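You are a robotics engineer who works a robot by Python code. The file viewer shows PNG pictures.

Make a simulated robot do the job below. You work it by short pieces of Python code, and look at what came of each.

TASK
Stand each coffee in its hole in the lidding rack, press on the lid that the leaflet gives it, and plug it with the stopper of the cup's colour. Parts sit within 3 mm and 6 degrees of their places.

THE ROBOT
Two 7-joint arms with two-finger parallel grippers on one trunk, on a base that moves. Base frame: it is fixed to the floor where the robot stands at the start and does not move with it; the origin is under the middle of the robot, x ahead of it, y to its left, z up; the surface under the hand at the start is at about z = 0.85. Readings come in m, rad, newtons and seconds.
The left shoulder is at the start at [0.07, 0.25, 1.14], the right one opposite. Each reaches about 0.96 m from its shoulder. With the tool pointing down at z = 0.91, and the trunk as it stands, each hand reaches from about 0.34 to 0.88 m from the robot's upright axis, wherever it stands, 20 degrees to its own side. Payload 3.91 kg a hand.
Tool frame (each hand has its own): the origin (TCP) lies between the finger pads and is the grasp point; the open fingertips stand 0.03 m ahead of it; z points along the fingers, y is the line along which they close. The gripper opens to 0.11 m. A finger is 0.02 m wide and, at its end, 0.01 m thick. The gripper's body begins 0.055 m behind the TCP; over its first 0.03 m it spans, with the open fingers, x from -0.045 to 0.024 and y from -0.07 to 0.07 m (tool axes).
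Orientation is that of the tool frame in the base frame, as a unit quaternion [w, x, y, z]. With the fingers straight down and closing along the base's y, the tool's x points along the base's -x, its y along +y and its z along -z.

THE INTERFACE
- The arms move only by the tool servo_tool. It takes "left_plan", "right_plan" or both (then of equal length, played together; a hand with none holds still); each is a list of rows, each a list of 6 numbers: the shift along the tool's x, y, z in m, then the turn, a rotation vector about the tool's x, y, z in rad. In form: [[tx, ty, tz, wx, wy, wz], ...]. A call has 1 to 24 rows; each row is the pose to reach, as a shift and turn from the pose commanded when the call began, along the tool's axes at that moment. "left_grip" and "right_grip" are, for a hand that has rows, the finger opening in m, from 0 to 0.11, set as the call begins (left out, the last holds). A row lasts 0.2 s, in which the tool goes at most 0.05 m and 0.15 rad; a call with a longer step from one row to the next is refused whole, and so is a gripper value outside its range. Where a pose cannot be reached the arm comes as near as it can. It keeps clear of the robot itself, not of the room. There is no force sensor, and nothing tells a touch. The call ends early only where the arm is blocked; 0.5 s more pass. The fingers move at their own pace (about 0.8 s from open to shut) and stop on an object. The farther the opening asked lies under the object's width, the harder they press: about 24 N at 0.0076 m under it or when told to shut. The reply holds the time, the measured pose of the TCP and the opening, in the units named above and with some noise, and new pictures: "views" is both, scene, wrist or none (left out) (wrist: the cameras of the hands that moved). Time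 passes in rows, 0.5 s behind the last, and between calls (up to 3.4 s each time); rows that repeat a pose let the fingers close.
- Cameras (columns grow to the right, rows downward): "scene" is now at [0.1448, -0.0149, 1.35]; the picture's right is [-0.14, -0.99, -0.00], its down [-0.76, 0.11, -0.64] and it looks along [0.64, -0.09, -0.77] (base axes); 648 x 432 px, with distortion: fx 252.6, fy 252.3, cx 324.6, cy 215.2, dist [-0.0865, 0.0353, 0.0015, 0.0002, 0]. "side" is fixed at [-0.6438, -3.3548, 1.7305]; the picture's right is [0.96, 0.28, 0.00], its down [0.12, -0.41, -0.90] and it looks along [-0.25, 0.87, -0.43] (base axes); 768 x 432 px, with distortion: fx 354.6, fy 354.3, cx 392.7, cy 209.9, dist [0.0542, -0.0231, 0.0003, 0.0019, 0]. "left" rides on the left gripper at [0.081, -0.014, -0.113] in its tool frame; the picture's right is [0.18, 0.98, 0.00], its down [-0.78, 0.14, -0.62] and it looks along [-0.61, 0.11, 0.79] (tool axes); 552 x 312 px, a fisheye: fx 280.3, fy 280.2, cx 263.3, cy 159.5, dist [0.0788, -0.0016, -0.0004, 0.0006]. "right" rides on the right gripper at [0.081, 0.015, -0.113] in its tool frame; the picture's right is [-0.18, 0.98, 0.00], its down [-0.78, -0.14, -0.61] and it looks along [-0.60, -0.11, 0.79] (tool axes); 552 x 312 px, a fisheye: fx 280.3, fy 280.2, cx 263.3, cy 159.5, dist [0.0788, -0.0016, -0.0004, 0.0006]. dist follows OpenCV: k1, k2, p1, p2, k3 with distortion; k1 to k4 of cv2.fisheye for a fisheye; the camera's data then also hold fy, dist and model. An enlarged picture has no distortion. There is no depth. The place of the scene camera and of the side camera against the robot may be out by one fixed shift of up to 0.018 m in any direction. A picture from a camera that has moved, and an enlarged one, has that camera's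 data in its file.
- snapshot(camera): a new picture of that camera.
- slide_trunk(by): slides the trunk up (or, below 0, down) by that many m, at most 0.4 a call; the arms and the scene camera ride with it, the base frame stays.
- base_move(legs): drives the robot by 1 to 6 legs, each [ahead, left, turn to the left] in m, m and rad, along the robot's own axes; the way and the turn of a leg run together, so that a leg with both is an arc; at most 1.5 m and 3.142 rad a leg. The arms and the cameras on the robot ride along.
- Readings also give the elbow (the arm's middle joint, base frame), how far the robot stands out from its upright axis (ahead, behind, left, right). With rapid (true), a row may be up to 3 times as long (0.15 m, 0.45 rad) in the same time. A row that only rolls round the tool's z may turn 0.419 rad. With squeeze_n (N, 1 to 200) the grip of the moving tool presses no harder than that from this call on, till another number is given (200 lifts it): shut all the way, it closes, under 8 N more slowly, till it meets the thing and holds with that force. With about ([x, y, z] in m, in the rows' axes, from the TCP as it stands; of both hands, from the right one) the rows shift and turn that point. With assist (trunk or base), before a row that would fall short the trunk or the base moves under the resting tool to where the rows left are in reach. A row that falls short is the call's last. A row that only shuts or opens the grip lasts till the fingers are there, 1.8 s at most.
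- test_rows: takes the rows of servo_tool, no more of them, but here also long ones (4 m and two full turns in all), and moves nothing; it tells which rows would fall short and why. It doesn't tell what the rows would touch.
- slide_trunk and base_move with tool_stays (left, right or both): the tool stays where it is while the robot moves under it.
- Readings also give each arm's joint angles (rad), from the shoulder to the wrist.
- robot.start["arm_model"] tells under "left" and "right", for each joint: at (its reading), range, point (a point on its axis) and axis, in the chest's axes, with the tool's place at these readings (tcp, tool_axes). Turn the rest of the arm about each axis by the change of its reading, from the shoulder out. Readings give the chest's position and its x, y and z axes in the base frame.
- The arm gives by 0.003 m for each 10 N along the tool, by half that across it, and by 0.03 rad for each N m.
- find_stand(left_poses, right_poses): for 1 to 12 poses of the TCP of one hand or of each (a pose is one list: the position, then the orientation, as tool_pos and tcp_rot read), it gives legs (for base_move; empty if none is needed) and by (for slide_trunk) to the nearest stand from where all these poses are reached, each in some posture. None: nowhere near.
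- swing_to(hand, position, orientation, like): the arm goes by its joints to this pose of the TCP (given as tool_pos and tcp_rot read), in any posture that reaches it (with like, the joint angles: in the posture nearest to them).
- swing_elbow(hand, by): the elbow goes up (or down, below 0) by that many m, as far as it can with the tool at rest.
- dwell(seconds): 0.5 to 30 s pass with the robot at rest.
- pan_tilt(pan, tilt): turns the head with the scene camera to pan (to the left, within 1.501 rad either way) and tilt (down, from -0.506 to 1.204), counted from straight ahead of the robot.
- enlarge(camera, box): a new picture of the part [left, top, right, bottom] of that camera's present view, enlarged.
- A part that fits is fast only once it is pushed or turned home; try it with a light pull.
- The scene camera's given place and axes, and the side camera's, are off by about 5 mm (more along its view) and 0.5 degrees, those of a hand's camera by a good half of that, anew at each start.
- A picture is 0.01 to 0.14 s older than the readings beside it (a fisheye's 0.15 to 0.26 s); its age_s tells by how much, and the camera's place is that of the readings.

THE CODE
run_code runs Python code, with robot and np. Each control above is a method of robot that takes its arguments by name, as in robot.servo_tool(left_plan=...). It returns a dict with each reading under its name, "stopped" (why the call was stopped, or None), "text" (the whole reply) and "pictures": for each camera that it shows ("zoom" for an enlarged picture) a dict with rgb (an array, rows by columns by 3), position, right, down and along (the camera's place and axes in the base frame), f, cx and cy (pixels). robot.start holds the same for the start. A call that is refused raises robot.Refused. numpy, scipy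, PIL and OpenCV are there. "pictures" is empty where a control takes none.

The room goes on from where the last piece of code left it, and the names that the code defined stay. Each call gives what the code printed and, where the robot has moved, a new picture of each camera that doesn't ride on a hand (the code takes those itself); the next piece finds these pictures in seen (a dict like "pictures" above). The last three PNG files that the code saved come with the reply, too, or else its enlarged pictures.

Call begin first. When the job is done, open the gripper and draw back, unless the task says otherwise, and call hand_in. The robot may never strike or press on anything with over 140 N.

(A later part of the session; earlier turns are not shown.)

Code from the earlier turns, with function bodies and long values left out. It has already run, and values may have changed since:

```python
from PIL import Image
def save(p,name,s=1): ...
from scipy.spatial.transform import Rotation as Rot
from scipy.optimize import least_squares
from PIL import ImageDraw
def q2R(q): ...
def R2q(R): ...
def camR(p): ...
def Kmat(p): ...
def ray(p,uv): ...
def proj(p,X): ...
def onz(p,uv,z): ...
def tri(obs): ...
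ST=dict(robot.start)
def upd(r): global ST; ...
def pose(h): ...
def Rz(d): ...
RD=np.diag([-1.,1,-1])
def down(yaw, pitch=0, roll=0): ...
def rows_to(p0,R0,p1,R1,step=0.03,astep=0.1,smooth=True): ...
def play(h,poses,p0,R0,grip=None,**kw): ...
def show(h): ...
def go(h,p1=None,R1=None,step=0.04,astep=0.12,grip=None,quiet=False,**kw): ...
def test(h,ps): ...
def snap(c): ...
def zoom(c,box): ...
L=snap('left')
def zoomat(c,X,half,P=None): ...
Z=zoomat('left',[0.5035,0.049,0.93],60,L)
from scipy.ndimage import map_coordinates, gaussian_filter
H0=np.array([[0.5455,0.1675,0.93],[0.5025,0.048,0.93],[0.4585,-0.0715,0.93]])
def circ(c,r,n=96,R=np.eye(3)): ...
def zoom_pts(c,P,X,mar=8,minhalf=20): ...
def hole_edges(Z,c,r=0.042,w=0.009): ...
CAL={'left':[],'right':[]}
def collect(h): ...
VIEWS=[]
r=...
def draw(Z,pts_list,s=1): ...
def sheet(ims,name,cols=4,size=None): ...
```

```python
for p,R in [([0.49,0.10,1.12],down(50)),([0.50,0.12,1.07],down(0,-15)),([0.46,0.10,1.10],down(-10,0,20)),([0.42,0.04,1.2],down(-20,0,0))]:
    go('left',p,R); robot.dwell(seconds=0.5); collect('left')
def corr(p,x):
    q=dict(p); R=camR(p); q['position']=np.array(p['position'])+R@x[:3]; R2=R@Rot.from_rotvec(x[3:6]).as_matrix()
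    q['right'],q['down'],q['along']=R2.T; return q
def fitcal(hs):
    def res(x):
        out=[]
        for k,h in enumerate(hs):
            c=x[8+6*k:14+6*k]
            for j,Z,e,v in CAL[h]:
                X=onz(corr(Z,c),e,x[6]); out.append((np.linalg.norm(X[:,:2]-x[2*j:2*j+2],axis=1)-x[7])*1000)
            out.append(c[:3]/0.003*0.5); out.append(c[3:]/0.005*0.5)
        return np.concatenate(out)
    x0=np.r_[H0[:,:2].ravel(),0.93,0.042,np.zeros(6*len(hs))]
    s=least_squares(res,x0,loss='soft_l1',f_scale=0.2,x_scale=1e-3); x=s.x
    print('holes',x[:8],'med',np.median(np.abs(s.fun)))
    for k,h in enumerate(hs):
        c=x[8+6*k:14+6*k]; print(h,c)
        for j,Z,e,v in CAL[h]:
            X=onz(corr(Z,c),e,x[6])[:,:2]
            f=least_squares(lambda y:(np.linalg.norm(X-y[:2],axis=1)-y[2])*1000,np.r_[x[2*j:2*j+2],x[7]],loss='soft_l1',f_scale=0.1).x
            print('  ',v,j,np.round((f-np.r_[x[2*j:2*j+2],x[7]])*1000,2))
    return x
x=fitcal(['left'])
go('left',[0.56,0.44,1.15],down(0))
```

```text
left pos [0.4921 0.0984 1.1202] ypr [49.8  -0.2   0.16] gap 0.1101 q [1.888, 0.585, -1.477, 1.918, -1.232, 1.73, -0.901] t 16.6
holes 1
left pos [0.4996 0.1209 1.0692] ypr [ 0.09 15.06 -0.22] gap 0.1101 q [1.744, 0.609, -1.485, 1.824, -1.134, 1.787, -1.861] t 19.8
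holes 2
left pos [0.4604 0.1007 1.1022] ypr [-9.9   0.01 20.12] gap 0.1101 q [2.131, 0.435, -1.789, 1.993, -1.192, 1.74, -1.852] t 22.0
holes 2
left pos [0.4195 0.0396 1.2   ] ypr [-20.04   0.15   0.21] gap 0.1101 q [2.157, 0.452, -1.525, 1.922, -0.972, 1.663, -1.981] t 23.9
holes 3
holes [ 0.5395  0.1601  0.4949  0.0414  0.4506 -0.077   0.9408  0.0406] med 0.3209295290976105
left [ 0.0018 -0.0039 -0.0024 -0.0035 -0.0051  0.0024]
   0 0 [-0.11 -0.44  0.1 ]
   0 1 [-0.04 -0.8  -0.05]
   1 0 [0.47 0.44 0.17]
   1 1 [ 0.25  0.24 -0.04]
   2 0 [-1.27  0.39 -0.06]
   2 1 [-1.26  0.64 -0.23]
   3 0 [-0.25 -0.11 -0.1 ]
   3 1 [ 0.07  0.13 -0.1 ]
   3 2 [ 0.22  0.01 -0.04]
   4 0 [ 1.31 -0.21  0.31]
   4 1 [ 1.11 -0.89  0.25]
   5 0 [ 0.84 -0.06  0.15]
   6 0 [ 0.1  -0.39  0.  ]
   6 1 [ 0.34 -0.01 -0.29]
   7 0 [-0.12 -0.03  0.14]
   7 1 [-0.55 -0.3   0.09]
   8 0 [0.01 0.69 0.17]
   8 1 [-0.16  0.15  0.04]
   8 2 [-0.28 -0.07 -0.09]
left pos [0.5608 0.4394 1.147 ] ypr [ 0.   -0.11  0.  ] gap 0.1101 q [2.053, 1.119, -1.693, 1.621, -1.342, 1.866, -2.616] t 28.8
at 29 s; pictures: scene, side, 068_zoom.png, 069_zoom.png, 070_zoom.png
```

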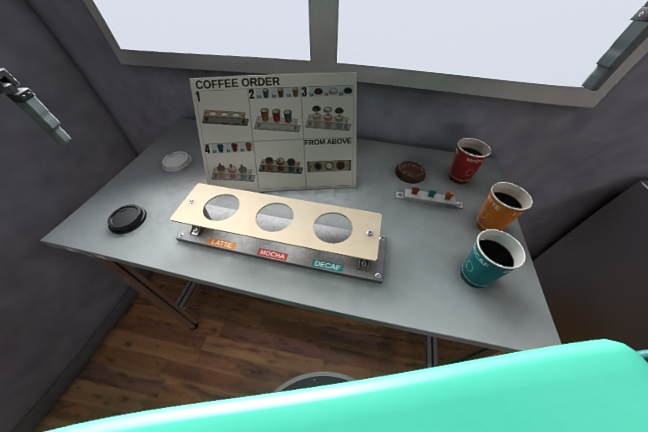

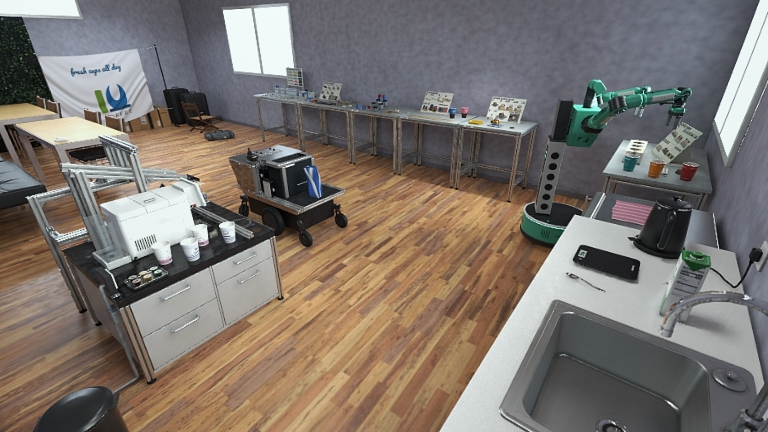

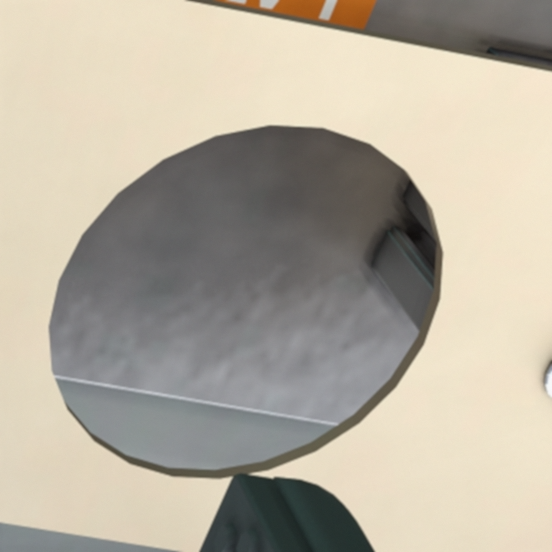

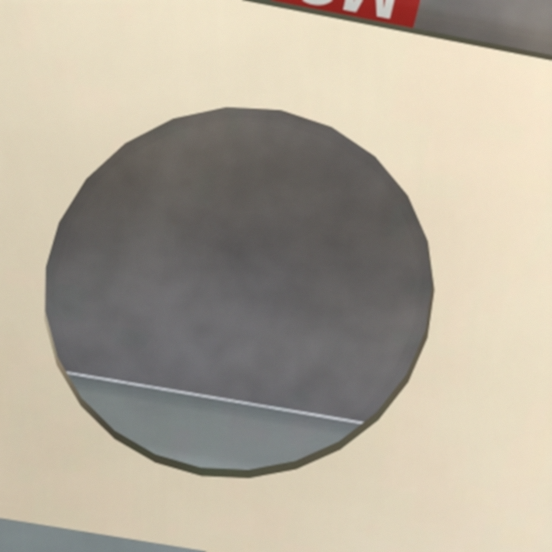

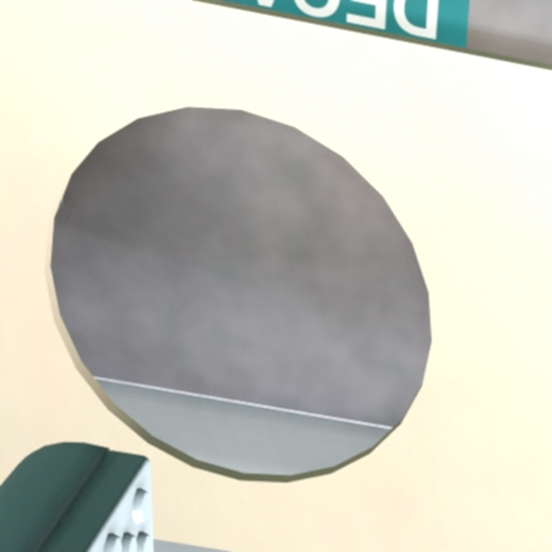

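```python
for i in range(6):
    r=upd(robot.dwell(seconds=0.5)); P=snap('left'); p,R=pose('left')
    print(p,ST['left_tcp_rot'],P['position'],P['along'],P['right'],R.T@(P['position']-p),ST['left_joint angles'],ST['chest position'])
print(r['text'])
Z1=zoom_pts('left',P,circ([0.611,0.442,0.86],0.055),3)
Z2=zoom_pts('left',P,circ([0.84,0.37,0.86],0.055),3)
Z3=zoom_pts('scene',seen['scene'],circ([0.84,0.37,0.86],0.055),3)
Z4=zoom_pts('scene',seen['scene'],circ([0.69,-0.35,0.86],0.055),3)
sheet([Z1,Z2,Z3,Z4],'a.png',2,600); save(P,'b.png',2)
```

```text
[0.5609 0.4394 1.147 ] [0.0, 0.0, 1.0, 0.0] [0.4796 0.427  1.2609] [ 0.6049  0.109  -0.7888] [-0.1793  0.9838 -0.0015] [ 0.0813 -0.0124 -0.1139] [2.053, 1.119, -1.693, 1.621, -1.342, 1.866, -2.616] [0.0024, -0.0004, 1.14]
[0.5609 0.4394 1.147 ] [0.0, 0.0, 1.0, 0.0] [0.4797 0.427  1.2609] [ 0.6049  0.109  -0.7889] [-0.1794  0.9837 -0.0015] [ 0.0812 -0.0124 -0.1139] [2.053, 1.119, -1.693, 1.621, -1.342, 1.866, -2.616] [0.0024, -0.0004, 1.14]
[0.5609 0.4395 1.147 ] [0.0, 0.0, 1.0, 0.0] [0.4796 0.427  1.2609] [ 0.6049  0.109  -0.7889] [-0.1794  0.9837 -0.0015] [ 0.0813 -0.0125 -0.1139] [2.053, 1.119, -1.693, 1.621, -1.342, 1.866, -2.616] [0.0024, -0.0004, 1.14]
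[0.5609 0.4395 1.147 ] [0.0, 0.0, 1.0, 0.0] [0.4796 0.427  1.2609] [ 0.6049  0.109  -0.7889] [-0.1794  0.9837 -0.0015] [ 0.0813 -0.0125 -0.1139] [2.053, 1.119, -1.693, 1.621, -1.342, 1.866, -2.616] [0.0024, -0.0004, 1.14]
[0.5609 0.4395 1.147 ] [0.0, 0.0, 1.0, 0.0] [0.4796 0.427  1.2609] [ 0.6049  0.109  -0.7889] [-0.1794  0.9837 -0.0015] [ 0.0813 -0.0125 -0.1139] [2.053, 1.119, -1.693, 1.621, -1.342, 1.866, -2.616] [0.0024, -0.0004, 1.14]
[0.5609 0.4395 1.147 ] [0.0, 0.0, 1.0, 0.0] [0.4796 0.427  1.2609] [ 0.6049  0.109  -0.7888] [-0.1794  0.9837 -0.0015] [ 0.0813 -0.0125 -0.1139] [2.053, 1.119, -1.693, 1.621, -1.342, 1.866, -2.616] [0.0024, -0.0004, 1.14]
time_s: 31.9
left_tool_pos: [0.5609, 0.4395, 1.147]
left_tcp_rot: [0.0, 0.0, 1.0, 0.0]
left_finger_gap: 0.1101
left_joint angles: [2.053, 1.119, -1.693, 1.621, -1.342, 1.866, -2.616]
left_elbow: [0.2443, 0.5998, 1.2263]
right_tool_pos: [0.4606, -0.5236, 1.2353]
right_tcp_rot: [-0.001, -0.001, 1.0, 0.0]
right_finger_gap: 0.11
right_joint angles: [-0.056, 2.115, 0.318, 1.641, 2.142, -1.749, 0.227]
right_elbow: [0.1012, -0.5882, 1.3508]
trunk travel left (down, up): [-0.575, 0.365]
robot x, y, heading: [0.0018, -0.0032, -0.002]
stands out: [0.613, 0.29, 0.674, 0.668]
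chest position: [0.0024, -0.0004, 1.14]
chest axes: [[1.0, 0.0, -0.0029], [0.0, 1.0, 0.0001], [0.0029, -0.0001, 1.0]]
head pan, tilt: [-0.136, 0.871]
at 32 s; pictures: scene, side, a.png, b.png
```

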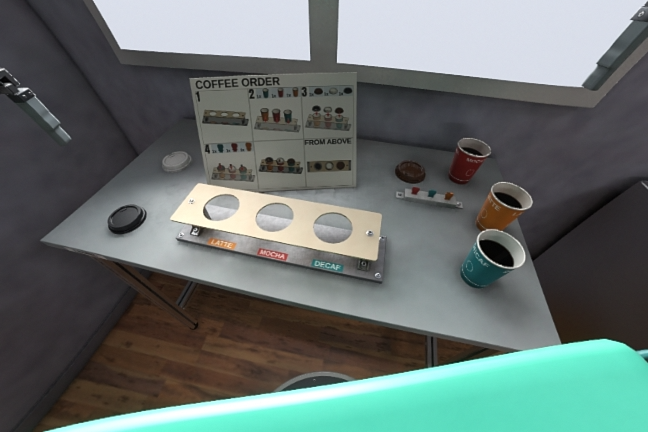

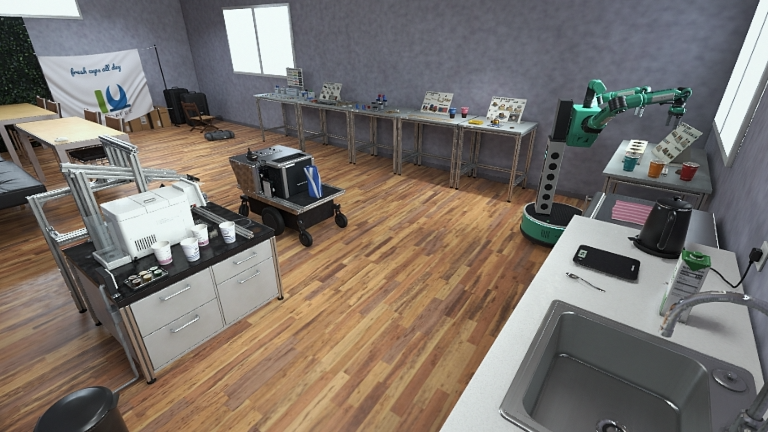

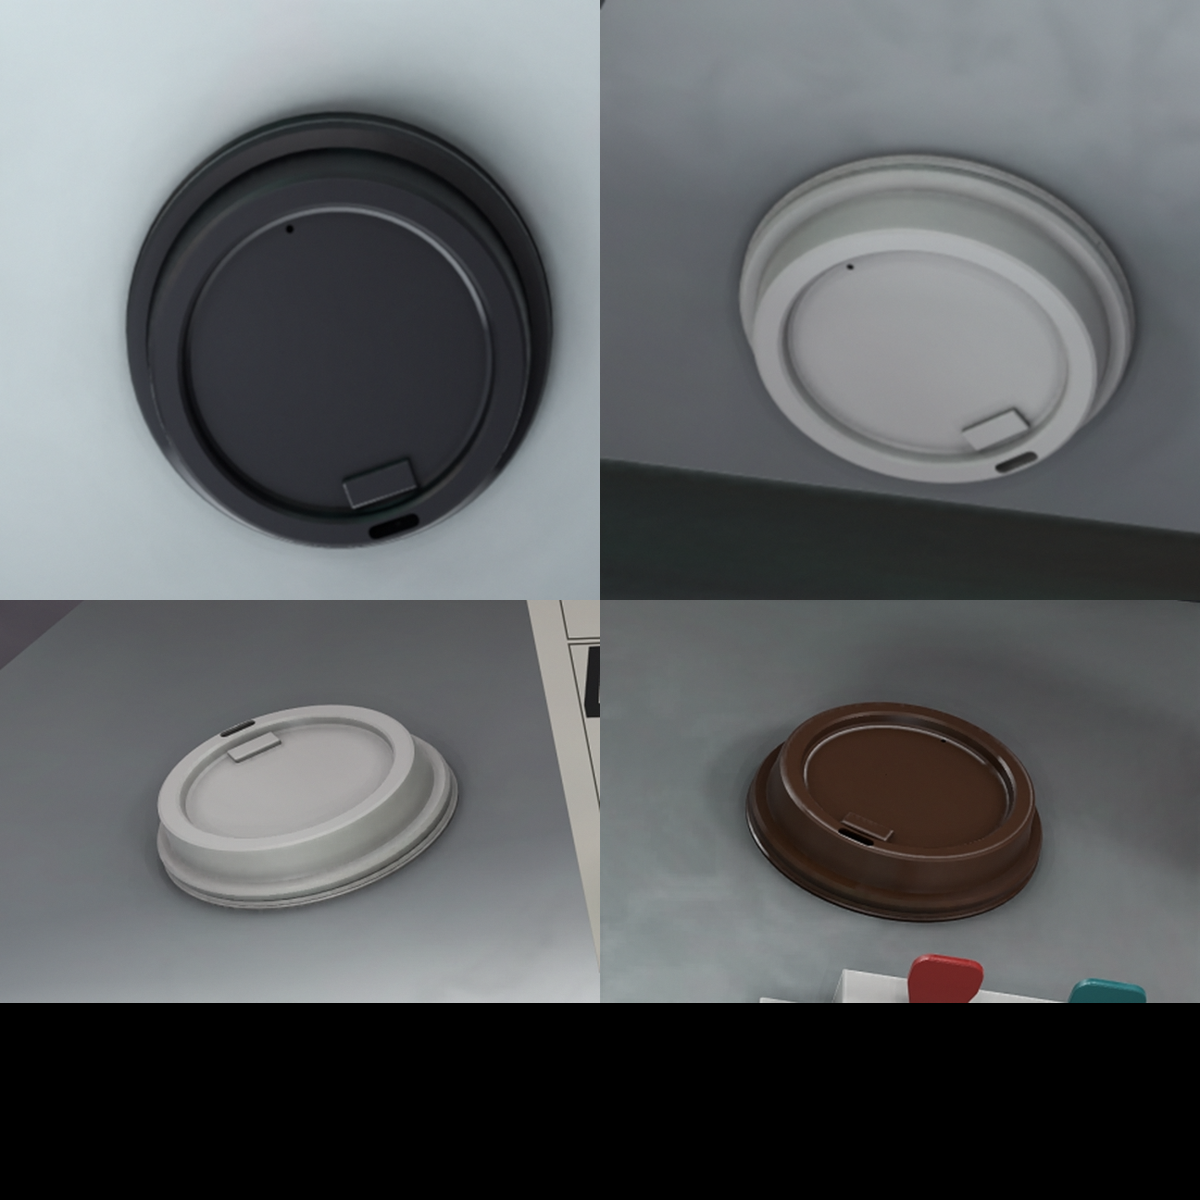

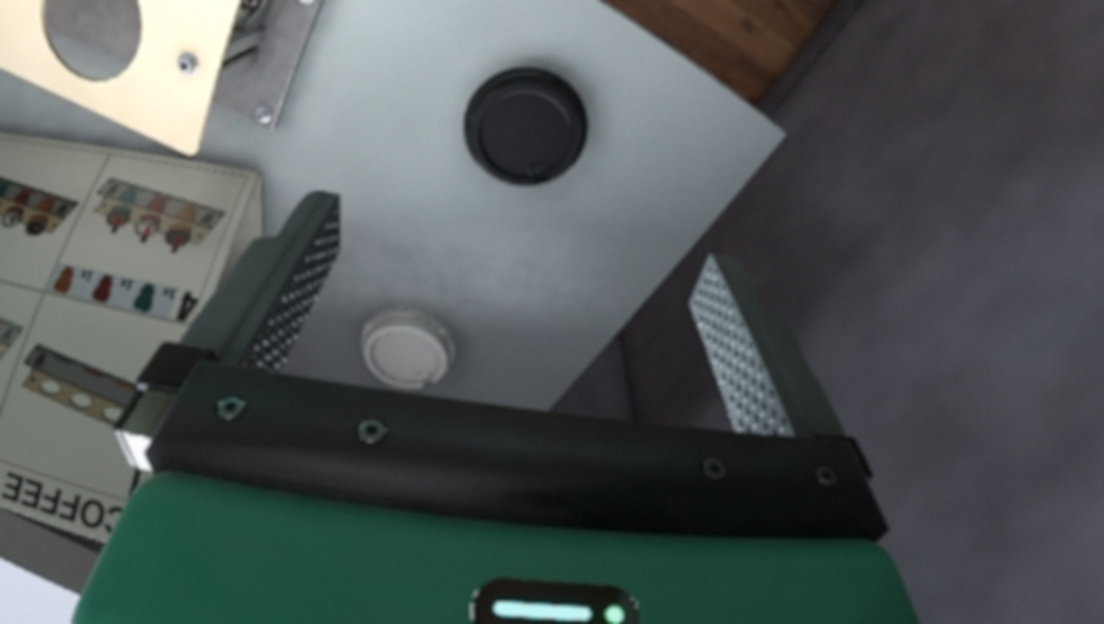

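```python
H0=np.array([[0.5395,0.1601,0.9408],[0.4949,0.0414,0.9408],[0.4506,-0.077,0.9408]])
_snap=snap
def snap(c):
    P=robot.snapshot(camera=c)['pictures'][c]
    if c in('left','right'): P['tool']=pose(c)
    return P
def zoom(c,box):
    P=robot.enlarge(camera=c,box=[int(round(b)) for b in box])['pictures']['zoom']
    if c in('left','right'): P['tool']=pose(c)
    P['cam']=c
    return P
def dw(t=0.5): return upd(robot.dwell(seconds=t))
go('right',[0.44,-0.25,1.2],down(-10))
for p,R in [([0.44,0.02,1.15],down(-20)),([0.46,0.04,1.05],down(-20)),([0.44,-0.03,1.05],down(30)),([0.46,0.06,1.08],down(65)),([0.42,0.02,1.12],down(-10,20)),([0.45,0.0,1.08],down(-55)),([0.47,-0.04,1.07],down(-10,-15)),([0.44,-0.02,1.10],down(-10,0,20))]:
    go('right',p,R); dw(); collect('right'); P=VIEWS[-1][1]; pp,RR=P['tool']; print('   cam in tool',RR.T@(P['position']-pp),RR.T@P['along'])
x=fitcal(['right'])
x=fitcal(['left','right'])
sheet([draw(Z,[(e,'red')]) for j,Z,e,v in CAL['right']],'a.png',6,200)
```

```text
eft_finger_gap: 0.1101
left_joint angles: [2.053, 1.121, -1.693, 1.625, -1.34, 1.866, -2.616]
left_elbow: [0.2408, 0.6018, 1.2268]
right_tool_pos: [0.44, -0.0909, 1.1626]
right_tcp_rot: [0.001, 0.123, 0.992, 0.001]
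right_finger_gap: 0.11
right_joint angles: [-1.019, 2.559, 1.55, 1.993, 2.101, -1.637, 1.669]
right_elbow: [0.3592, -0.4555, 1.3187]
right hand out of reach, approached as far as the arm can: row 2 (row 2: joint 2 at its end (1 is at the shoulder); short by 0.008 m and 0.052 rad)
right joints allow a turn about the tool's z of: [1.222, -4.712]
trunk travel left (down, up): [-0.575, 0.365]
robot x, y, heading: [0.0018, -0.0032, -0.002]
stands out: [0.613, 0.29, 0.676, 0.519]
chest position: [0.0046, 0.0011, 1.1385]
chest axes: [[1.0, 0.0, -0.0033], [0.0, 1.0, -0.0012], [0.0033, 0.0012, 1.0]]
head pan, tilt: [-0.136, 0.871]
right pos [ 0.44   -0.0909  1.1626] ypr [-14.14  -0.1    0.13] gap 0.11 q [-1.019, 2.559, 1.55, 1.993, 2.101, -1.637, 1.669] t 40.3
holes 3
   cam in tool [ 0.0804  0.0156 -0.1137] [-0.6051 -0.1113  0.7883]
time_s: 41.5
left_tool_pos: [0.5608, 0.4424, 1.1475]
left_tcp_rot: [0.0, 0.0, 1.0, -0.001]
left_finger_gap: 0.1101
left_joint angles: [2.053, 1.121, -1.693, 1.625, -1.342, 1.866, -2.615]
left_elbow: [0.2398, 0.6041, 1.2258]
right_tool_pos: [0.4426, -0.0891, 1.1626]
right_tcp_rot: [0.0, 0.118, 0.993, 0.0]
right_finger_gap: 0.11
right_joint angles: [-1.009, 2.56, 1.532, 1.991, 2.107, -1.625, 1.653]
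right_elbow: [0.362, -0.452, 1.3228]
right hand out of reach, approached as far as the arm can: row 2 (row 2: joint 2 at its end (1 is at the shoulder); short by 0.006 m and 0.035 rad)
right joints allow a turn about the tool's z of: [1.396, -4.712]
trunk travel left (down, up): [-0.575, 0.365]
robot x, y, heading: [0.0018, -0.0032, -0.002]
stands out: [0.614, 0.29, 0.676, 0.519]
chest position: [0.0048, 0.001, 1.1391]
chest axes: [[1.0, 0.0, -0.0036], [0.0, 1.0, -0.001], [0.0036, 0.001, 1.0]]
head pan, tilt: [-0.136, 0.871]
right pos [ 0.4426 -0.0891  1.1626] ypr [-13.55   0.     0.  ] gap 0.11 q [-1.009, 2.56, 1.532, 1.991, 2.107, -1.625, 1.653] t 41.5
holes 3
   cam in tool [ 0.0806  0.0126 -0.1131] [-0.6062 -0.1107  0.7875]
time_s: 42.5
left_tool_pos: [0.5611, 0.4422, 1.1475]
left_tcp_rot: [0.0, 0.0, 1.0, -0.001]
left_finger_gap: 0.1101
left_joint angles: [2.053, 1.121, -1.693, 1.625, -1.34, 1.866, -2.616]
left_elbow: [0.2419, 0.5997, 1.2275]
right_tool_pos: [0.44, -0.0892, 1.1617]
right_tcp_rot: [0.004, 0.119, 0.993, 0.004]
right_finger_gap: 0.11
right_joint angles: [-1.047, 2.559, 1.581, 1.998, 2.08, -1.648, 1.677]
right_elbow: [0.3685, -0.4545, 1.3126]
right hand out of reach, approached as far as the arm can: row 1 (row 1: joint 2 at its end (1 is at the shoulder); short by 0.01 m and 0.035 rad)
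right joints allow a turn about the tool's z of: [1.396, -4.712]
trunk travel left (down, up): [-0.575, 0.365]
robot x, y, heading: [0.0018, -0.0032, -0.002]
stands out: [0.614, 0.29, 0.675, 0.519]
chest position: [0.0051, 0.0009, 1.139]
chest axes: [[1.0, 0.0, -0.0038], [0.0, 1.0, -0.0009], [0.0038, 0.0009, 1.0]]
head pan, tilt: [-0.136, 0.871]
right pos [ 0.44   -0.0892  1.1617] ypr [-13.67  -0.4    0.51] gap 0.11 q [-1.047, 2.559, 1.581, 1.998, 2.08, -1.648, 1.677] t 42.5
holes 3
   cam in tool [ 0.0794  0.0152 -0.1142] [-0.6068 -0.1087  0.7874]
time_s: 43.9
left_tool_pos: [0.5608, 0.4421, 1.1477]
left_tcp_rot: [0.0, 0.0, 1.0, -0.001]
left_finger_gap: 0.1101
left_joint angles: [2.053, 1.121, -1.693, 1.625, -1.34, 1.866, -2.615]
left_elbow: [0.2434, 0.6019, 1.2277]
right_tool_pos: [0.4414, -0.0871, 1.1624]
right_tcp_rot: [0.008, 0.129, 0.992, 0.005]
right_finger_gap: 0.11
right_joint angles: [-1.044, 2.56, 1.573, 2.0, 2.075, -1.637, 1.696]
right_elbow: [0.368, -0.4506, 1.3149]
right hand out of reach, approached as far as the arm can: row 2 (row 2: joint 2 at its end (1 is at the shoulder); short by 0.012 m and 0.052 rad)
right joints allow a turn about the tool's z of: [1.222, -4.712]
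trunk travel left (down, up): [-0.575, 0.365]
robot x, y, heading: [0.0018, -0.0032, -0.002]
stands out: [0.614, 0.29, 0.675, 0.518]
chest position: [0.0048, 0.0007, 1.1389]
chest axes: [[1.0, 0.0, -0.0036], [0.0, 1.0, -0.0008], [0.0036, 0.0008, 1.0]]
head pan, tilt: [-0.136, 0.871]
right pos [ 0.4414 -0.0871  1.1624] ypr [-14.82  -0.83   0.69] gap 0.11 q [-1.044, 2.56, 1.573, 2.0, 2.075, -1.637, 1.696] t 43.9
holes 3
   cam in tool [ 0.0799  0.015  -0.1103] [-0.6038 -0.1113  0.7893]
time_s: 45.0
left_tool_pos: [0.5609, 0.4422, 1.1476]
left_tcp_rot: [0.0, 0.0, 1.0, -0.001]
left_finger_gap: 0.1101
left_joint angles: [2.053, 1.121, -1.693, 1.625, -1.34, 1.866, -2.615]
left_elbow: [0.242, 0.6063, 1.2274]
right_tool_pos: [0.4427, -0.0882, 1.1586]
right_tcp_rot: [0.003, 0.128, 0.992, 0.008]
right_finger_gap: 0.11
right_joint angles: [-1.051, 2.557, 1.569, 1.995, 2.077, -1.632, 1.689]
right_elbow: [0.3677, -0.4559, 1.3136]
right hand out of reach, approached as far as the arm can: row 1 (row 1: joint 2 at its end (1 is at the shoulder); short by 0.009 m and 0.017 rad)
right joints allow a turn about the tool's z of: [1.222, -4.712]
trunk travel left (down, up): [-0.575, 0.365]
robot x, y, heading: [0.0018, -0.0032, -0.002]
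stands out: [0.614, 0.29, 0.675, 0.519]
chest position: [0.005, 0.0008, 1.1389]
chest axes: [[1.0, 0.0, -0.0037], [0.0, 1.0, -0.0009], [0.0037, 0.0009, 1.0]]
head pan, tilt: [-0.136, 0.871]
right pos [ 0.4427 -0.0882  1.1586] ypr [-14.71  -0.22   0.95] gap 0.11 q [-1.051, 2.557, 1.569, 1.995, 2.077, -1.632, 1.689] t 45.0
holes 3
   cam in tool [ 0.0803  0.0145 -0.1128] [-0.6047 -0.1098  0.7888]
right pos [ 0.4381 -0.0207  1.0999] ypr [-10.13   0.02  19.77] gap 0.11 q [-1.082, 2.562, 1.45, 2.112, 1.96, -1.15, 1.677] t 46.9
holes 3
   cam in tool [ 0.0789  0.0144 -0.1131] [-0.6052 -0.1072  0.7887]
holes [ 0.5192  0.1612  0.4777  0.0451  0.4362 -0.0709  0.9508  0.0394] med 0.5731861474031832
right [ 0.0041 -0.0096 -0.0076  0.003   0.0035 -0.0065]
   9 0 [ 0.28 -0.51  0.03]
   9 1 [ 0.32 -0.69  0.07]
   9 2 [ 0.15 -0.98  0.05]
   10 0 [0.99 0.5  0.  ]
   10 1 [0.89 0.35 0.01]
   10 2 [0.83 0.31 0.03]
   11 0 [-0.81  0.59 -0.03]
   11 1 [-0.84  0.56 -0.05]
   11 2 [-0.81  0.59 -0.02]
   12 0 [ 0.14 -1.66 -0.08]
   12 1 [ 0.11 -1.56 -0.05]
   12 2 [ 0.05 -1.51 -0.01]
   13 0 [1.34 1.14 0.17]
   13 1 [1.13 0.6  0.19]
   13 2 [0.89 0.09 0.18]
   14 0 [-0.79  0.73 -0.17]
   14 1 [-0.67  1.1  -0.14]
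   14 2 [-0.65  1.38 -0.13]
   15 0 [-0.39 -0.31 -0.09]
   15 1 [-0.25 -0.13  0.03]
   15 2 [-0.43 -0.17 -0.03]
   16 0 [-0.    0.01  0.02]
   16 1 [-0.01 -0.06 -0.04]
   16 2 [ 0.09  0.07 -0.09]
holes [ 0.5399  0.1605  0.4953  0.0414  0.451  -0.0779  0.941   0.0407] med 0.47374571090928397
left [ 0.0021 -0.0034 -0.0031 -0.004  -0.0053  0.0013]
   0 0 [-0.23 -0.54  0.08]
   0 1 [-0.15 -0.75 -0.06]
   1 0 [0.47 0.46 0.17]
   1 1 [ 0.27  0.32 -0.01]
   2 0 [-1.32  0.46 -0.02]
   2 1 [-1.36  0.73 -0.2 ]
   3 0 [-0.26 -0.16 -0.12]
   3 1 [ 0.12  0.22 -0.09]
   3 2 [ 0.27  0.62 -0.01]
   4 0 [ 1.18 -0.31  0.29]
   4 1 [ 1.02 -0.88  0.26]
   5 0 [0.57 0.03 0.16]
   6 0 [ 0.17 -0.44  0.01]
   6 1 [ 0.4   0.02 -0.28]
   7 0 [-0.01 -0.34  0.16]
   7 1 [-0.49 -0.54  0.12]
   8 0 [-0.    0.55  0.14]
   8 1 [-0.12  0.18  0.02]
   8 2 [-0.23  0.59 -0.1 ]
right [ 0.0045  0.0035  0.001   0.0084 -0.0042  0.0034]
   9 0 [ 0.16 -0.78  0.01]
   9 1 [ 0.24 -1.13  0.05]
   9 2 [ 0.01 -1.29  0.01]
   10 0 [ 0.87  0.25 -0.  ]
   10 1 [ 0.8  -0.08 -0.01]
   10 2 [ 0.67 -0.01 -0.  ]
   11 0 [-0.69  0.77 -0.04]
   11 1 [-0.67  0.55 -0.06]
   11 2 [-0.71  0.65 -0.05]
   12 0 [ 0.32 -1.39 -0.08]
   12 1 [ 0.33 -1.49 -0.06]
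   12 2 [ 0.2  -1.36 -0.03]
   13 0 [1.62 1.5  0.18]
   13 1 [1.44 0.72 0.2 ]
   13 2 [1.1  0.24 0.17]
   14 0 [-0.66  0.89 -0.13]
   14 1 [-0.53  0.95 -0.12]
   14 2 [-0.61  1.19 -0.13]
   15 0 [-0.38 -0.23 -0.07]
   15 1 [-0.21 -0.32  0.04]
   15 2 [-0.5  -0.36 -0.04]
   16 0 [-0.48  0.66  0.05]
   16 1 [-0.19  0.14 -0.03]
   16 2 [ 0.13 -0.02 -0.07]
at 47 s; pictures: scene, side, a.png
```

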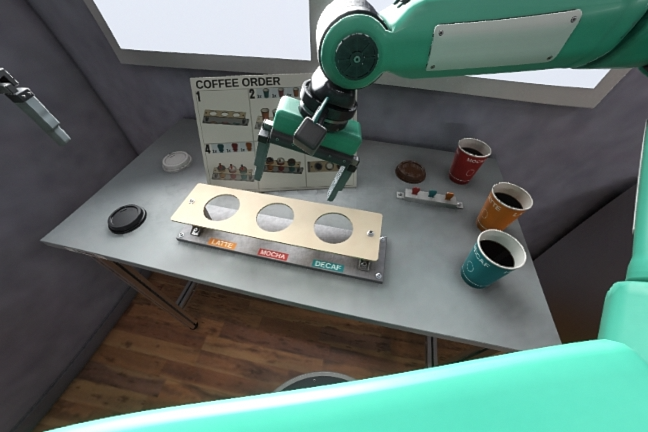

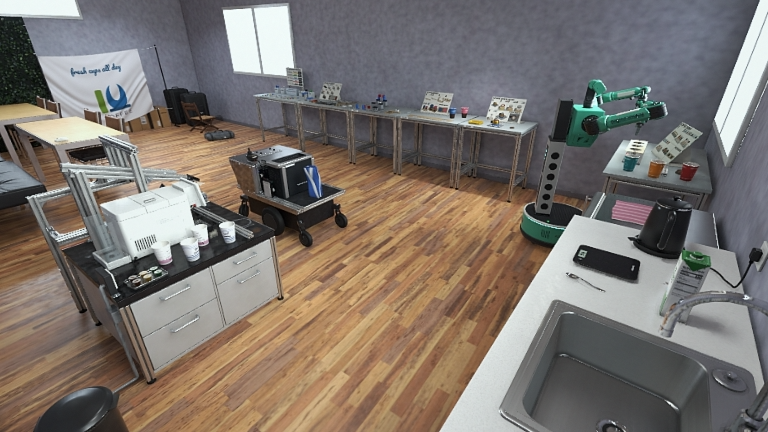

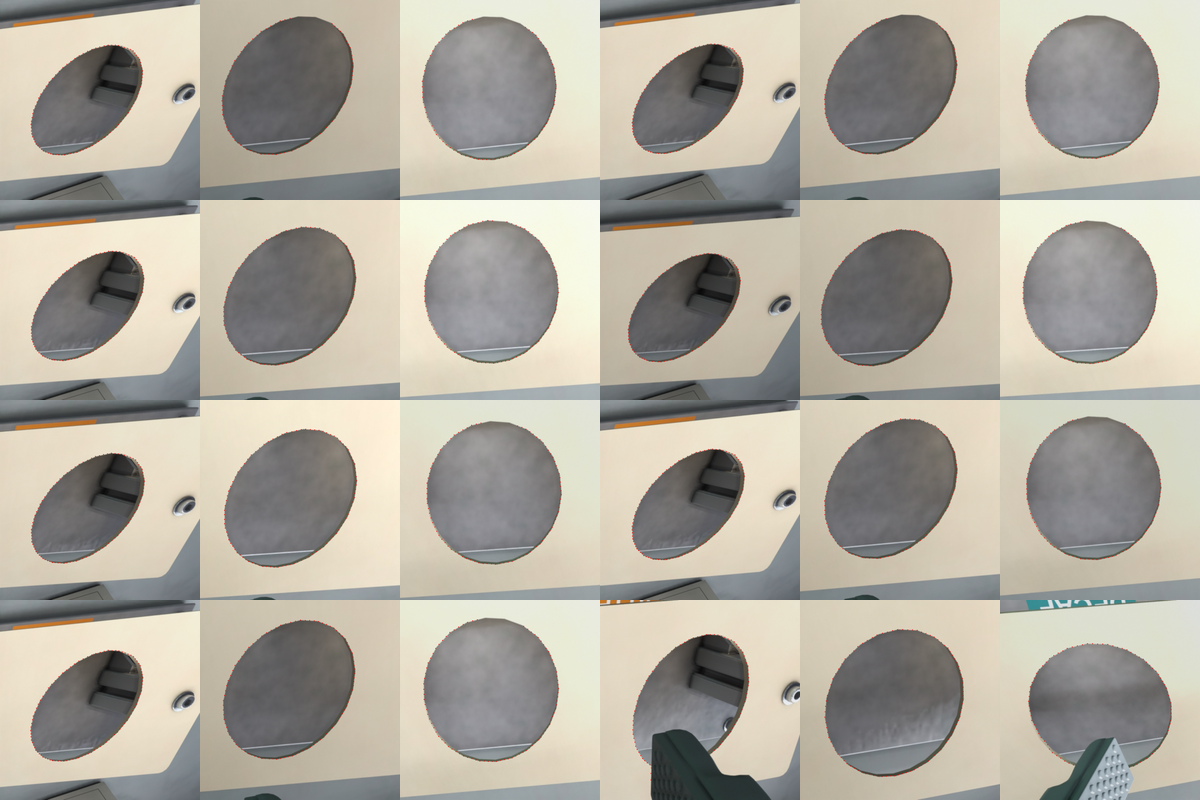

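```python
class Short(Exception): pass
def play(h,poses,p0,R0,grip=None,**kw):
    for i in range(0,len(poses),24):
        ch=poses[i:i+24]
        rows=[[float(x) for x in np.r_[R0.T@(p-p0),Rot.from_matrix(R0.T@R).as_rotvec()]] for p,R in ch]
        a={h+'_plan':rows}; a.update(kw)
        if grip is not None and i==0: a[h+'_grip']=float(grip)
        r=upd(robot.servo_tool(**a))
        if r.get('stopped') or 'short' in r['text']:
            show(h); raise Short(str(r.get('stopped'))+' '.join(l for l in r['text'].split('\n') if 'short' in l or 'block' in l))
        p0,R0=ch[-1]
    return r
AM=robot.start['arm_model']
def fk_chest(h,q):
    m=AM[h]; T=np.eye(4)
    for a,pt,ax,qq in zip(m['at'],m['point'],m['axis'],q):
        ax=np.array(ax)/np.linalg.norm(ax); R=Rot.from_rotvec(ax*(qq-a)).as_matrix(); M=np.eye(4); M[:3,:3]=R; M[:3,3]=np.array(pt)-R@pt; T=T@M
    return T[:3,:3]@m['tcp']+T[:3,3], T[:3,:3]@np.array(m['tool_axes']).T
def fk(h,q):
    p,R=fk_chest(h,q); C=np.array(ST['chest axes']).T
    return C@p+ST['chest position'],C@R
def ik(h,p,R,q0,w=0.01):
    rg=np.array(AM[h]['range']); q0=np.clip(q0,rg[:,0]+.051,rg[:,1]-.051)
    def f(q):
        a,b=fk(h,q); return np.r_[(a-p)*10,Rot.from_matrix(b@R.T).as_rotvec()*2,w*(q-q0)]
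    s=least_squares(f,q0,bounds=(rg[:,0]+.05,rg[:,1]-.05)); return s.x,np.linalg.norm(s.fun[:6])
print(fk('right',ST['right_joint angles'])[0],pose('right')[0]); print(fk('left',ST['left_joint angles'])[0],pose('left')[0])
# which pose source is steadier
for src in ['cam','tool']:
    P0=VIEWS[9][1]; pp,RR=P0['tool']; mp=RR.T@(P0['position']-pp); mR=RR.T@camR(P0); out=[]
    for j,Z,e,v in CAL['right']:
        if j!=2: continue
        Q=dict(Z)
        if src=='tool':
            pp,RR=Z['tool']; Q['position']=pp+RR@mp; Q['right'],Q['down'],Q['along']=(RR@mR).T
        X=onz(Q,e,0.941)[:,:2]; out.append(least_squares(lambda y:(np.linalg.norm(X-y[:2],axis=1)-y[2])*1000,np.r_[H0[2,:2],.04],loss='soft_l1',f_scale=0.1).x*1000)
    print(src,np.array(out).round(1).T)
for s in [(1,1),(1,-1),(-1,1),(-1,-1)]:
    print(ik('right',np.array([0.44,-0.1,1.15]),down(-10),np.array([1.85,0.45,1.42*s[0],1.82,1.25*s[0],1.75*s[1],0])))
```

```text
[ 0.4364 -0.0188  1.1011] [ 0.4383 -0.021   1.0999]
[0.5569 0.4442 1.1479] [0.5607 0.4424 1.1476]
cam [[448.8 449.5 448.1 449.1 450.  448.2 448.3 448.8]
 [-82.2 -80.9 -80.3 -82.4 -80.8 -79.7 -81.3 -80.4]
 [ 40.6  40.6  40.6  40.6  40.8  40.5  40.6  40.4]]
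tool [[448.8 449.4 448.5 449.8 448.4 449.4 448.9 447.4]
 [-82.2 -82.7 -82.2 -81.9 -82.8 -81.7 -83.  -82.8]
 [ 40.6  41.   40.6  40.7  40.8  41.   40.8  40.6]]
(array([ 2.7296, -0.3514,  2.5156,  1.9966,  0.9237,  1.5625,  2.4043]), np.float64(1.9276341559431782))
(array([ 1.7022,  0.5489, -1.1418,  2.0177,  1.9076, -1.9571,  1.7349]), np.float64(0.00018525993581546717))
(array([ 1.7346,  0.5611, -1.1804,  2.018 , -1.2203,  1.9268, -1.4182]), np.float64(8.398182558857675e-05))
(array([ 0.3889, -0.3514, -0.4418,  2.4455, -0.6036, -1.9571,  0.1314]), np.float64(2.210911746664809))
at 47 s; pictures: none, as the robot has not moved
```

```python
go('right',[0.43,-0.2,1.2],down(-10))
go('right',[0.40,-0.45,1.22],down(0))
q0=np.array(ST['right_joint angles']); tp=np.array([0.42,-0.40,1.2])
q1,e=ik('right',tp,down(20),np.array([1.7,1.0,-1.3,2.0,1.9,-1.8,1.0])); print(q1,e)
for t in np.linspace(0,1,7):
    p,R=fk('right',q0+(q1-q0)*t); print(p,R[:,2])
```

```text
right pos [ 0.4338 -0.2004  1.199 ] ypr [-10.1   -0.19   0.48] gap 0.11 q [-0.756, 2.309, 1.319, 2.035, 2.208, -1.656, 1.337] t 50.1
right pos [ 0.3977 -0.4488  1.2187] ypr [-0.    0.23 -0.11] gap 0.11 q [-0.29, 1.836, 0.892, 1.943, 2.061, -1.998, 0.635] t 53.0
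[ 2.4337  1.2625 -1.857   1.9784  2.0364 -1.9571  0.4223] 0.00020025961180821
[ 0.3939 -0.4472  1.2219] [-0.0006 -0.0048 -1.    ]
[ 0.3715 -0.4848  1.204 ] [ 0.0158  0.0786 -0.9968]
[ 0.3686 -0.4935  1.1771] [ 0.0228  0.1815 -0.9832]
[ 0.3839 -0.4751  1.1584] [ 0.0115  0.2488 -0.9685]
[ 0.4051 -0.4414  1.1578] [-0.0095  0.2415 -0.9704]
[ 0.4193 -0.4106  1.1737] [-0.0167  0.1503 -0.9885]
[ 0.42 -0.4   1.2 ] [ 0.0001  0.     -1.    ]
at 53 s; pictures: scene, side
```

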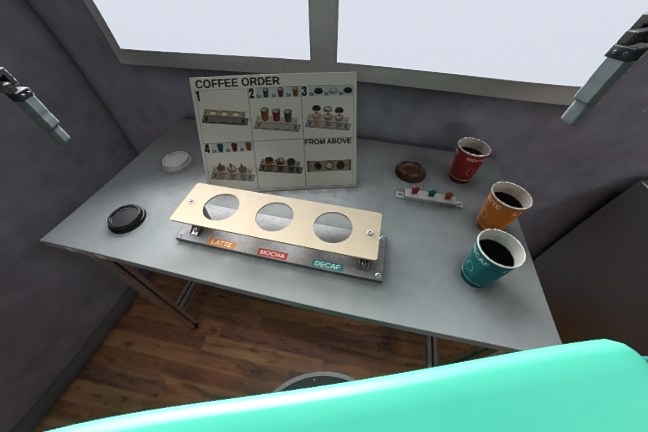

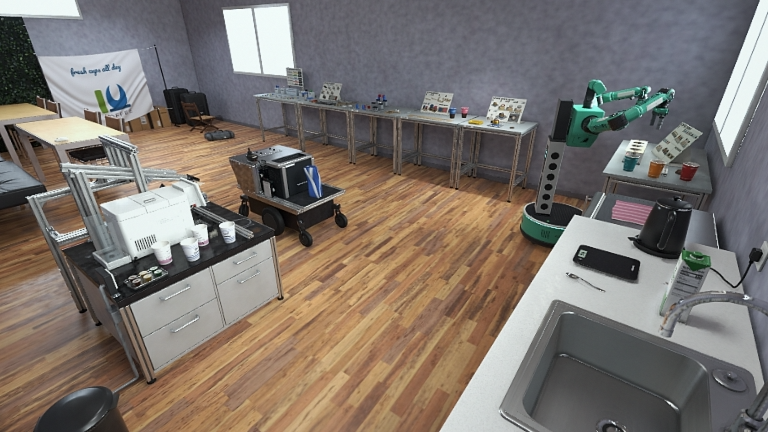

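```python
r=upd(robot.swing_to(hand='right',position=[0.42,-0.40,1.2],orientation=R2q(down(20)),like=[float(v) for v in q1])); show('right'); print(ST['right_elbow'])
test('right',[([0.44,-0.1,1.12],down(-10)),([0.54,0.16,1.1],down(0)),([0.54,0.16,.98],down(0)),([0.54,0.16,1.02],down(70))])
```

```text
right pos [ 0.4196 -0.3997  1.2004] ypr [19.7   0.09  0.13] gap 0.11 q [2.414, 1.271, -1.827, 1.991, 2.037, -1.965, 0.44] t 59.5
[0.1671, -0.627, 1.2415]
every row is in reach
at 60 s; pictures: scene, side
```

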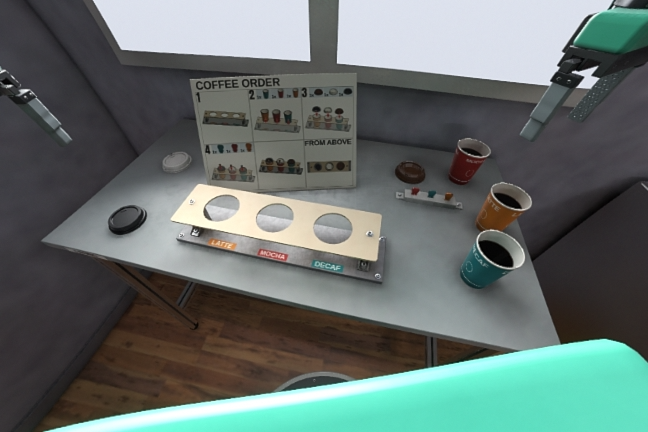

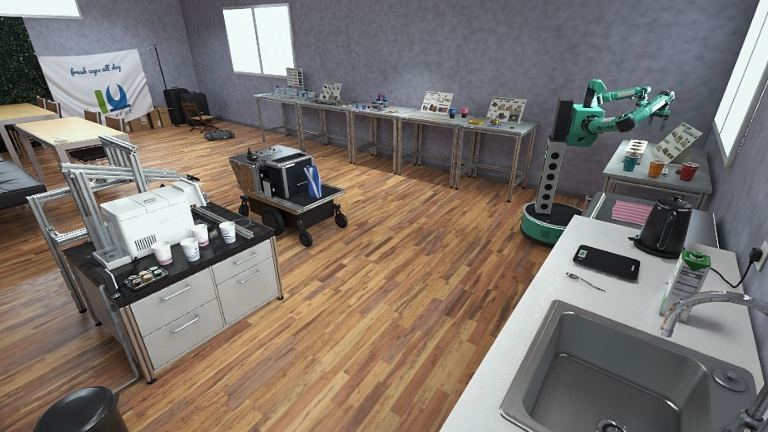

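```python
go('right',[0.44,-0.2,1.15],down(0),quiet=True)
for p,R in [([0.44,0.02,1.15],down(-20)),([0.46,0.04,1.05],down(-20)),([0.44,-0.03,1.05],down(30)),([0.46,0.06,1.08],down(70)),([0.50,0.04,1.06],down(120)),([0.50,0.04,1.08],down(160)),([0.48,-0.02,1.05],down(80)),([0.42,0.02,1.12],down(-10,20)),([0.45,0.0,1.08],down(-45)),([0.47,-0.04,1.07],down(-10,-15)),([0.44,-0.02,1.10],down(-10,0,-20)),([0.50,0.12,1.04],down(0))]:
    go('right',p,R); dw(); collect('right')
x=fitcal(['right'])
sheet([draw(Z,[(e,'red')]) for j,Z,e,v in CAL['right'][24:]],'a.png',6,200)
```

```text
right pos [0.4421 0.0212 1.1481] ypr [-19.92   0.11  -0.02] gap 0.11 q [2.323, 0.269, -1.852, 1.847, 2.264, -1.363, 1.745] t 64.2
holes 3
right pos [0.458  0.0392 1.0514] ypr [-20.62  -0.27  -0.18] gap 0.11 q [2.206, 0.187, -1.965, 1.871, 2.128, -1.192, 1.806] t 66.0
holes 3
right pos [ 0.4422 -0.032   1.049 ] ypr [30.27  0.03 -0.11] gap 0.11 q [2.117, 0.403, -1.868, 2.037, 1.998, -1.306, 0.972] t 69.1
holes 2
right pos [0.4586 0.0597 1.0782] ypr [69.8  -0.04  0.25] gap 0.11 q [2.039, 0.197, -1.717, 1.799, 2.012, -1.428, 0.318] t 71.9
holes 1
right pos [0.4997 0.0416 1.0629] ypr [120.15   0.26  -0.02] gap 0.11 q [1.922, 0.241, -1.663, 1.742, 1.899, -1.511, -0.623] t 75.1
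holes 2
right pos [0.5008 0.0389 1.0791] ypr [159.96  -0.04  -0.23] gap 0.11 q [1.887, 0.251, -1.588, 1.731, 1.88, -1.578, -1.312] t 77.8
holes 3
right pos [ 0.4787 -0.0203  1.0515] ypr [80.18  0.    0.  ] gap 0.11 q [1.984, 0.391, -1.754, 1.915, 1.922, -1.428, 0.065] t 82.2
holes 1
right pos [0.4207 0.0214 1.1184] ypr [-10.08 -19.92  -0.33] gap 0.11 q [2.365, 0.223, -1.826, 2.066, 1.911, -1.307, 1.894] t 87.1
holes 3
right pos [0.4505 0.0001 1.0797] ypr [-45.18   0.28   0.38] gap 0.11 q [2.234, 0.309, -1.916, 1.943, 2.135, -1.258, 2.222] t 89.8
holes 2
right pos [ 0.4695 -0.0406  1.0713] ypr [-9.84 15.1  -0.03] gap 0.11 q [2.025, 0.438, -1.806, 1.834, 2.218, -1.461, 1.461] t 92.3
holes 3
right pos [ 0.4417 -0.0211  1.0996] ypr [-10.35  -0.08 -20.  ] gap 0.11 q [2.206, 0.208, -1.862, 1.843, 2.169, -1.648, 1.641] t 94.4
holes 2
right pos [0.4996 0.12   1.0403] ypr [ 0.23  0.23 -0.46] gap 0.11 q [1.991, 0.024, -1.805, 1.581, 1.997, -1.368, 1.459] t 96.8
holes 3
holes [ 0.541   0.1603  0.4967  0.0402  0.4523 -0.0799  0.9388  0.0409] med 0.475202668849959
right [ 0.0021  0.0014  0.0008 -0.0017 -0.0008  0.0022]
   9 0 [ 0.23 -1.    0.09]
   9 1 [ 0.18 -1.3   0.1 ]
   9 2 [ 0.09 -1.54  0.05]
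   10 0 [0.92 0.03 0.08]
   10 1 [ 0.71 -0.25  0.04]
   10 2 [ 0.72 -0.26  0.04]
   11 0 [-0.55  0.69  0.06]
   11 1 [-0.71  0.46  0.01]
   11 2 [-0.64  0.46  0.  ]
   12 0 [ 0.47 -1.45  0.03]
   12 1 [ 0.31 -1.57  0.01]
   12 2 [ 0.28 -1.55  0.02]
   13 0 [1.83 1.44 0.29]
   13 1 [1.45 0.64 0.27]
   13 2 [1.22 0.05 0.22]
   14 0 [-0.57  0.73 -0.04]
   14 1 [-0.61  0.81 -0.05]
   14 2 [-0.59  0.97 -0.08]
   15 0 [-0.3  -0.38  0.03]
   15 1 [-0.31 -0.46  0.1 ]
   15 2 [-0.49 -0.58  0.01]
   16 0 [0.3  0.54 0.2 ]
   16 1 [-0.08  0.08  0.08]
   16 2 [-0.17 -0.   -0.  ]
   17 0 [0.14 0.11 0.08]
   17 1 [0.02 0.01 0.08]
   17 2 [-0.03 -0.01  0.01]
   18 0 [ 1.23 -0.59  0.11]
   18 1 [ 1.1  -0.64  0.03]
   18 2 [ 1.24 -0.15 -0.3 ]
   19 1 [0.72 0.99 0.3 ]
   19 2 [0.4  0.38 0.21]
   20 1 [-0.53  0.59 -0.04]
   21 0 [ 0.24 -0.66 -0.05]
   21 1 [ 0.35 -0.55 -0.13]
   22 0 [-0.28 -0.03 -0.03]
   22 1 [ 0.23  0.22 -0.33]
   22 2 [ 0.99  0.84 -1.09]
   23 1 [ 0.13 -0.11 -0.04]
   24 0 [-0.74  0.15 -0.06]
   24 1 [-0.77  0.37 -0.05]
   24 2 [-0.65  0.47  0.01]
   25 1 [-0.11 -0.01  0.06]
   25 2 [-0.   -0.19  0.02]
   26 0 [-1.11  0.27  0.04]
   26 1 [-1.16  0.11  0.07]
   26 2 [-1.08  0.31 -0.1 ]
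   27 1 [ 0.47 -0.06  0.1 ]
   27 2 [ 0.31 -0.15 -0.02]
   28 0 [0.09 0.02 0.18]
   28 1 [-0.11 -0.35  0.1 ]
   28 2 [-0.17 -0.73  0.  ]
at 97 s; pictures: scene, side, a.png
```

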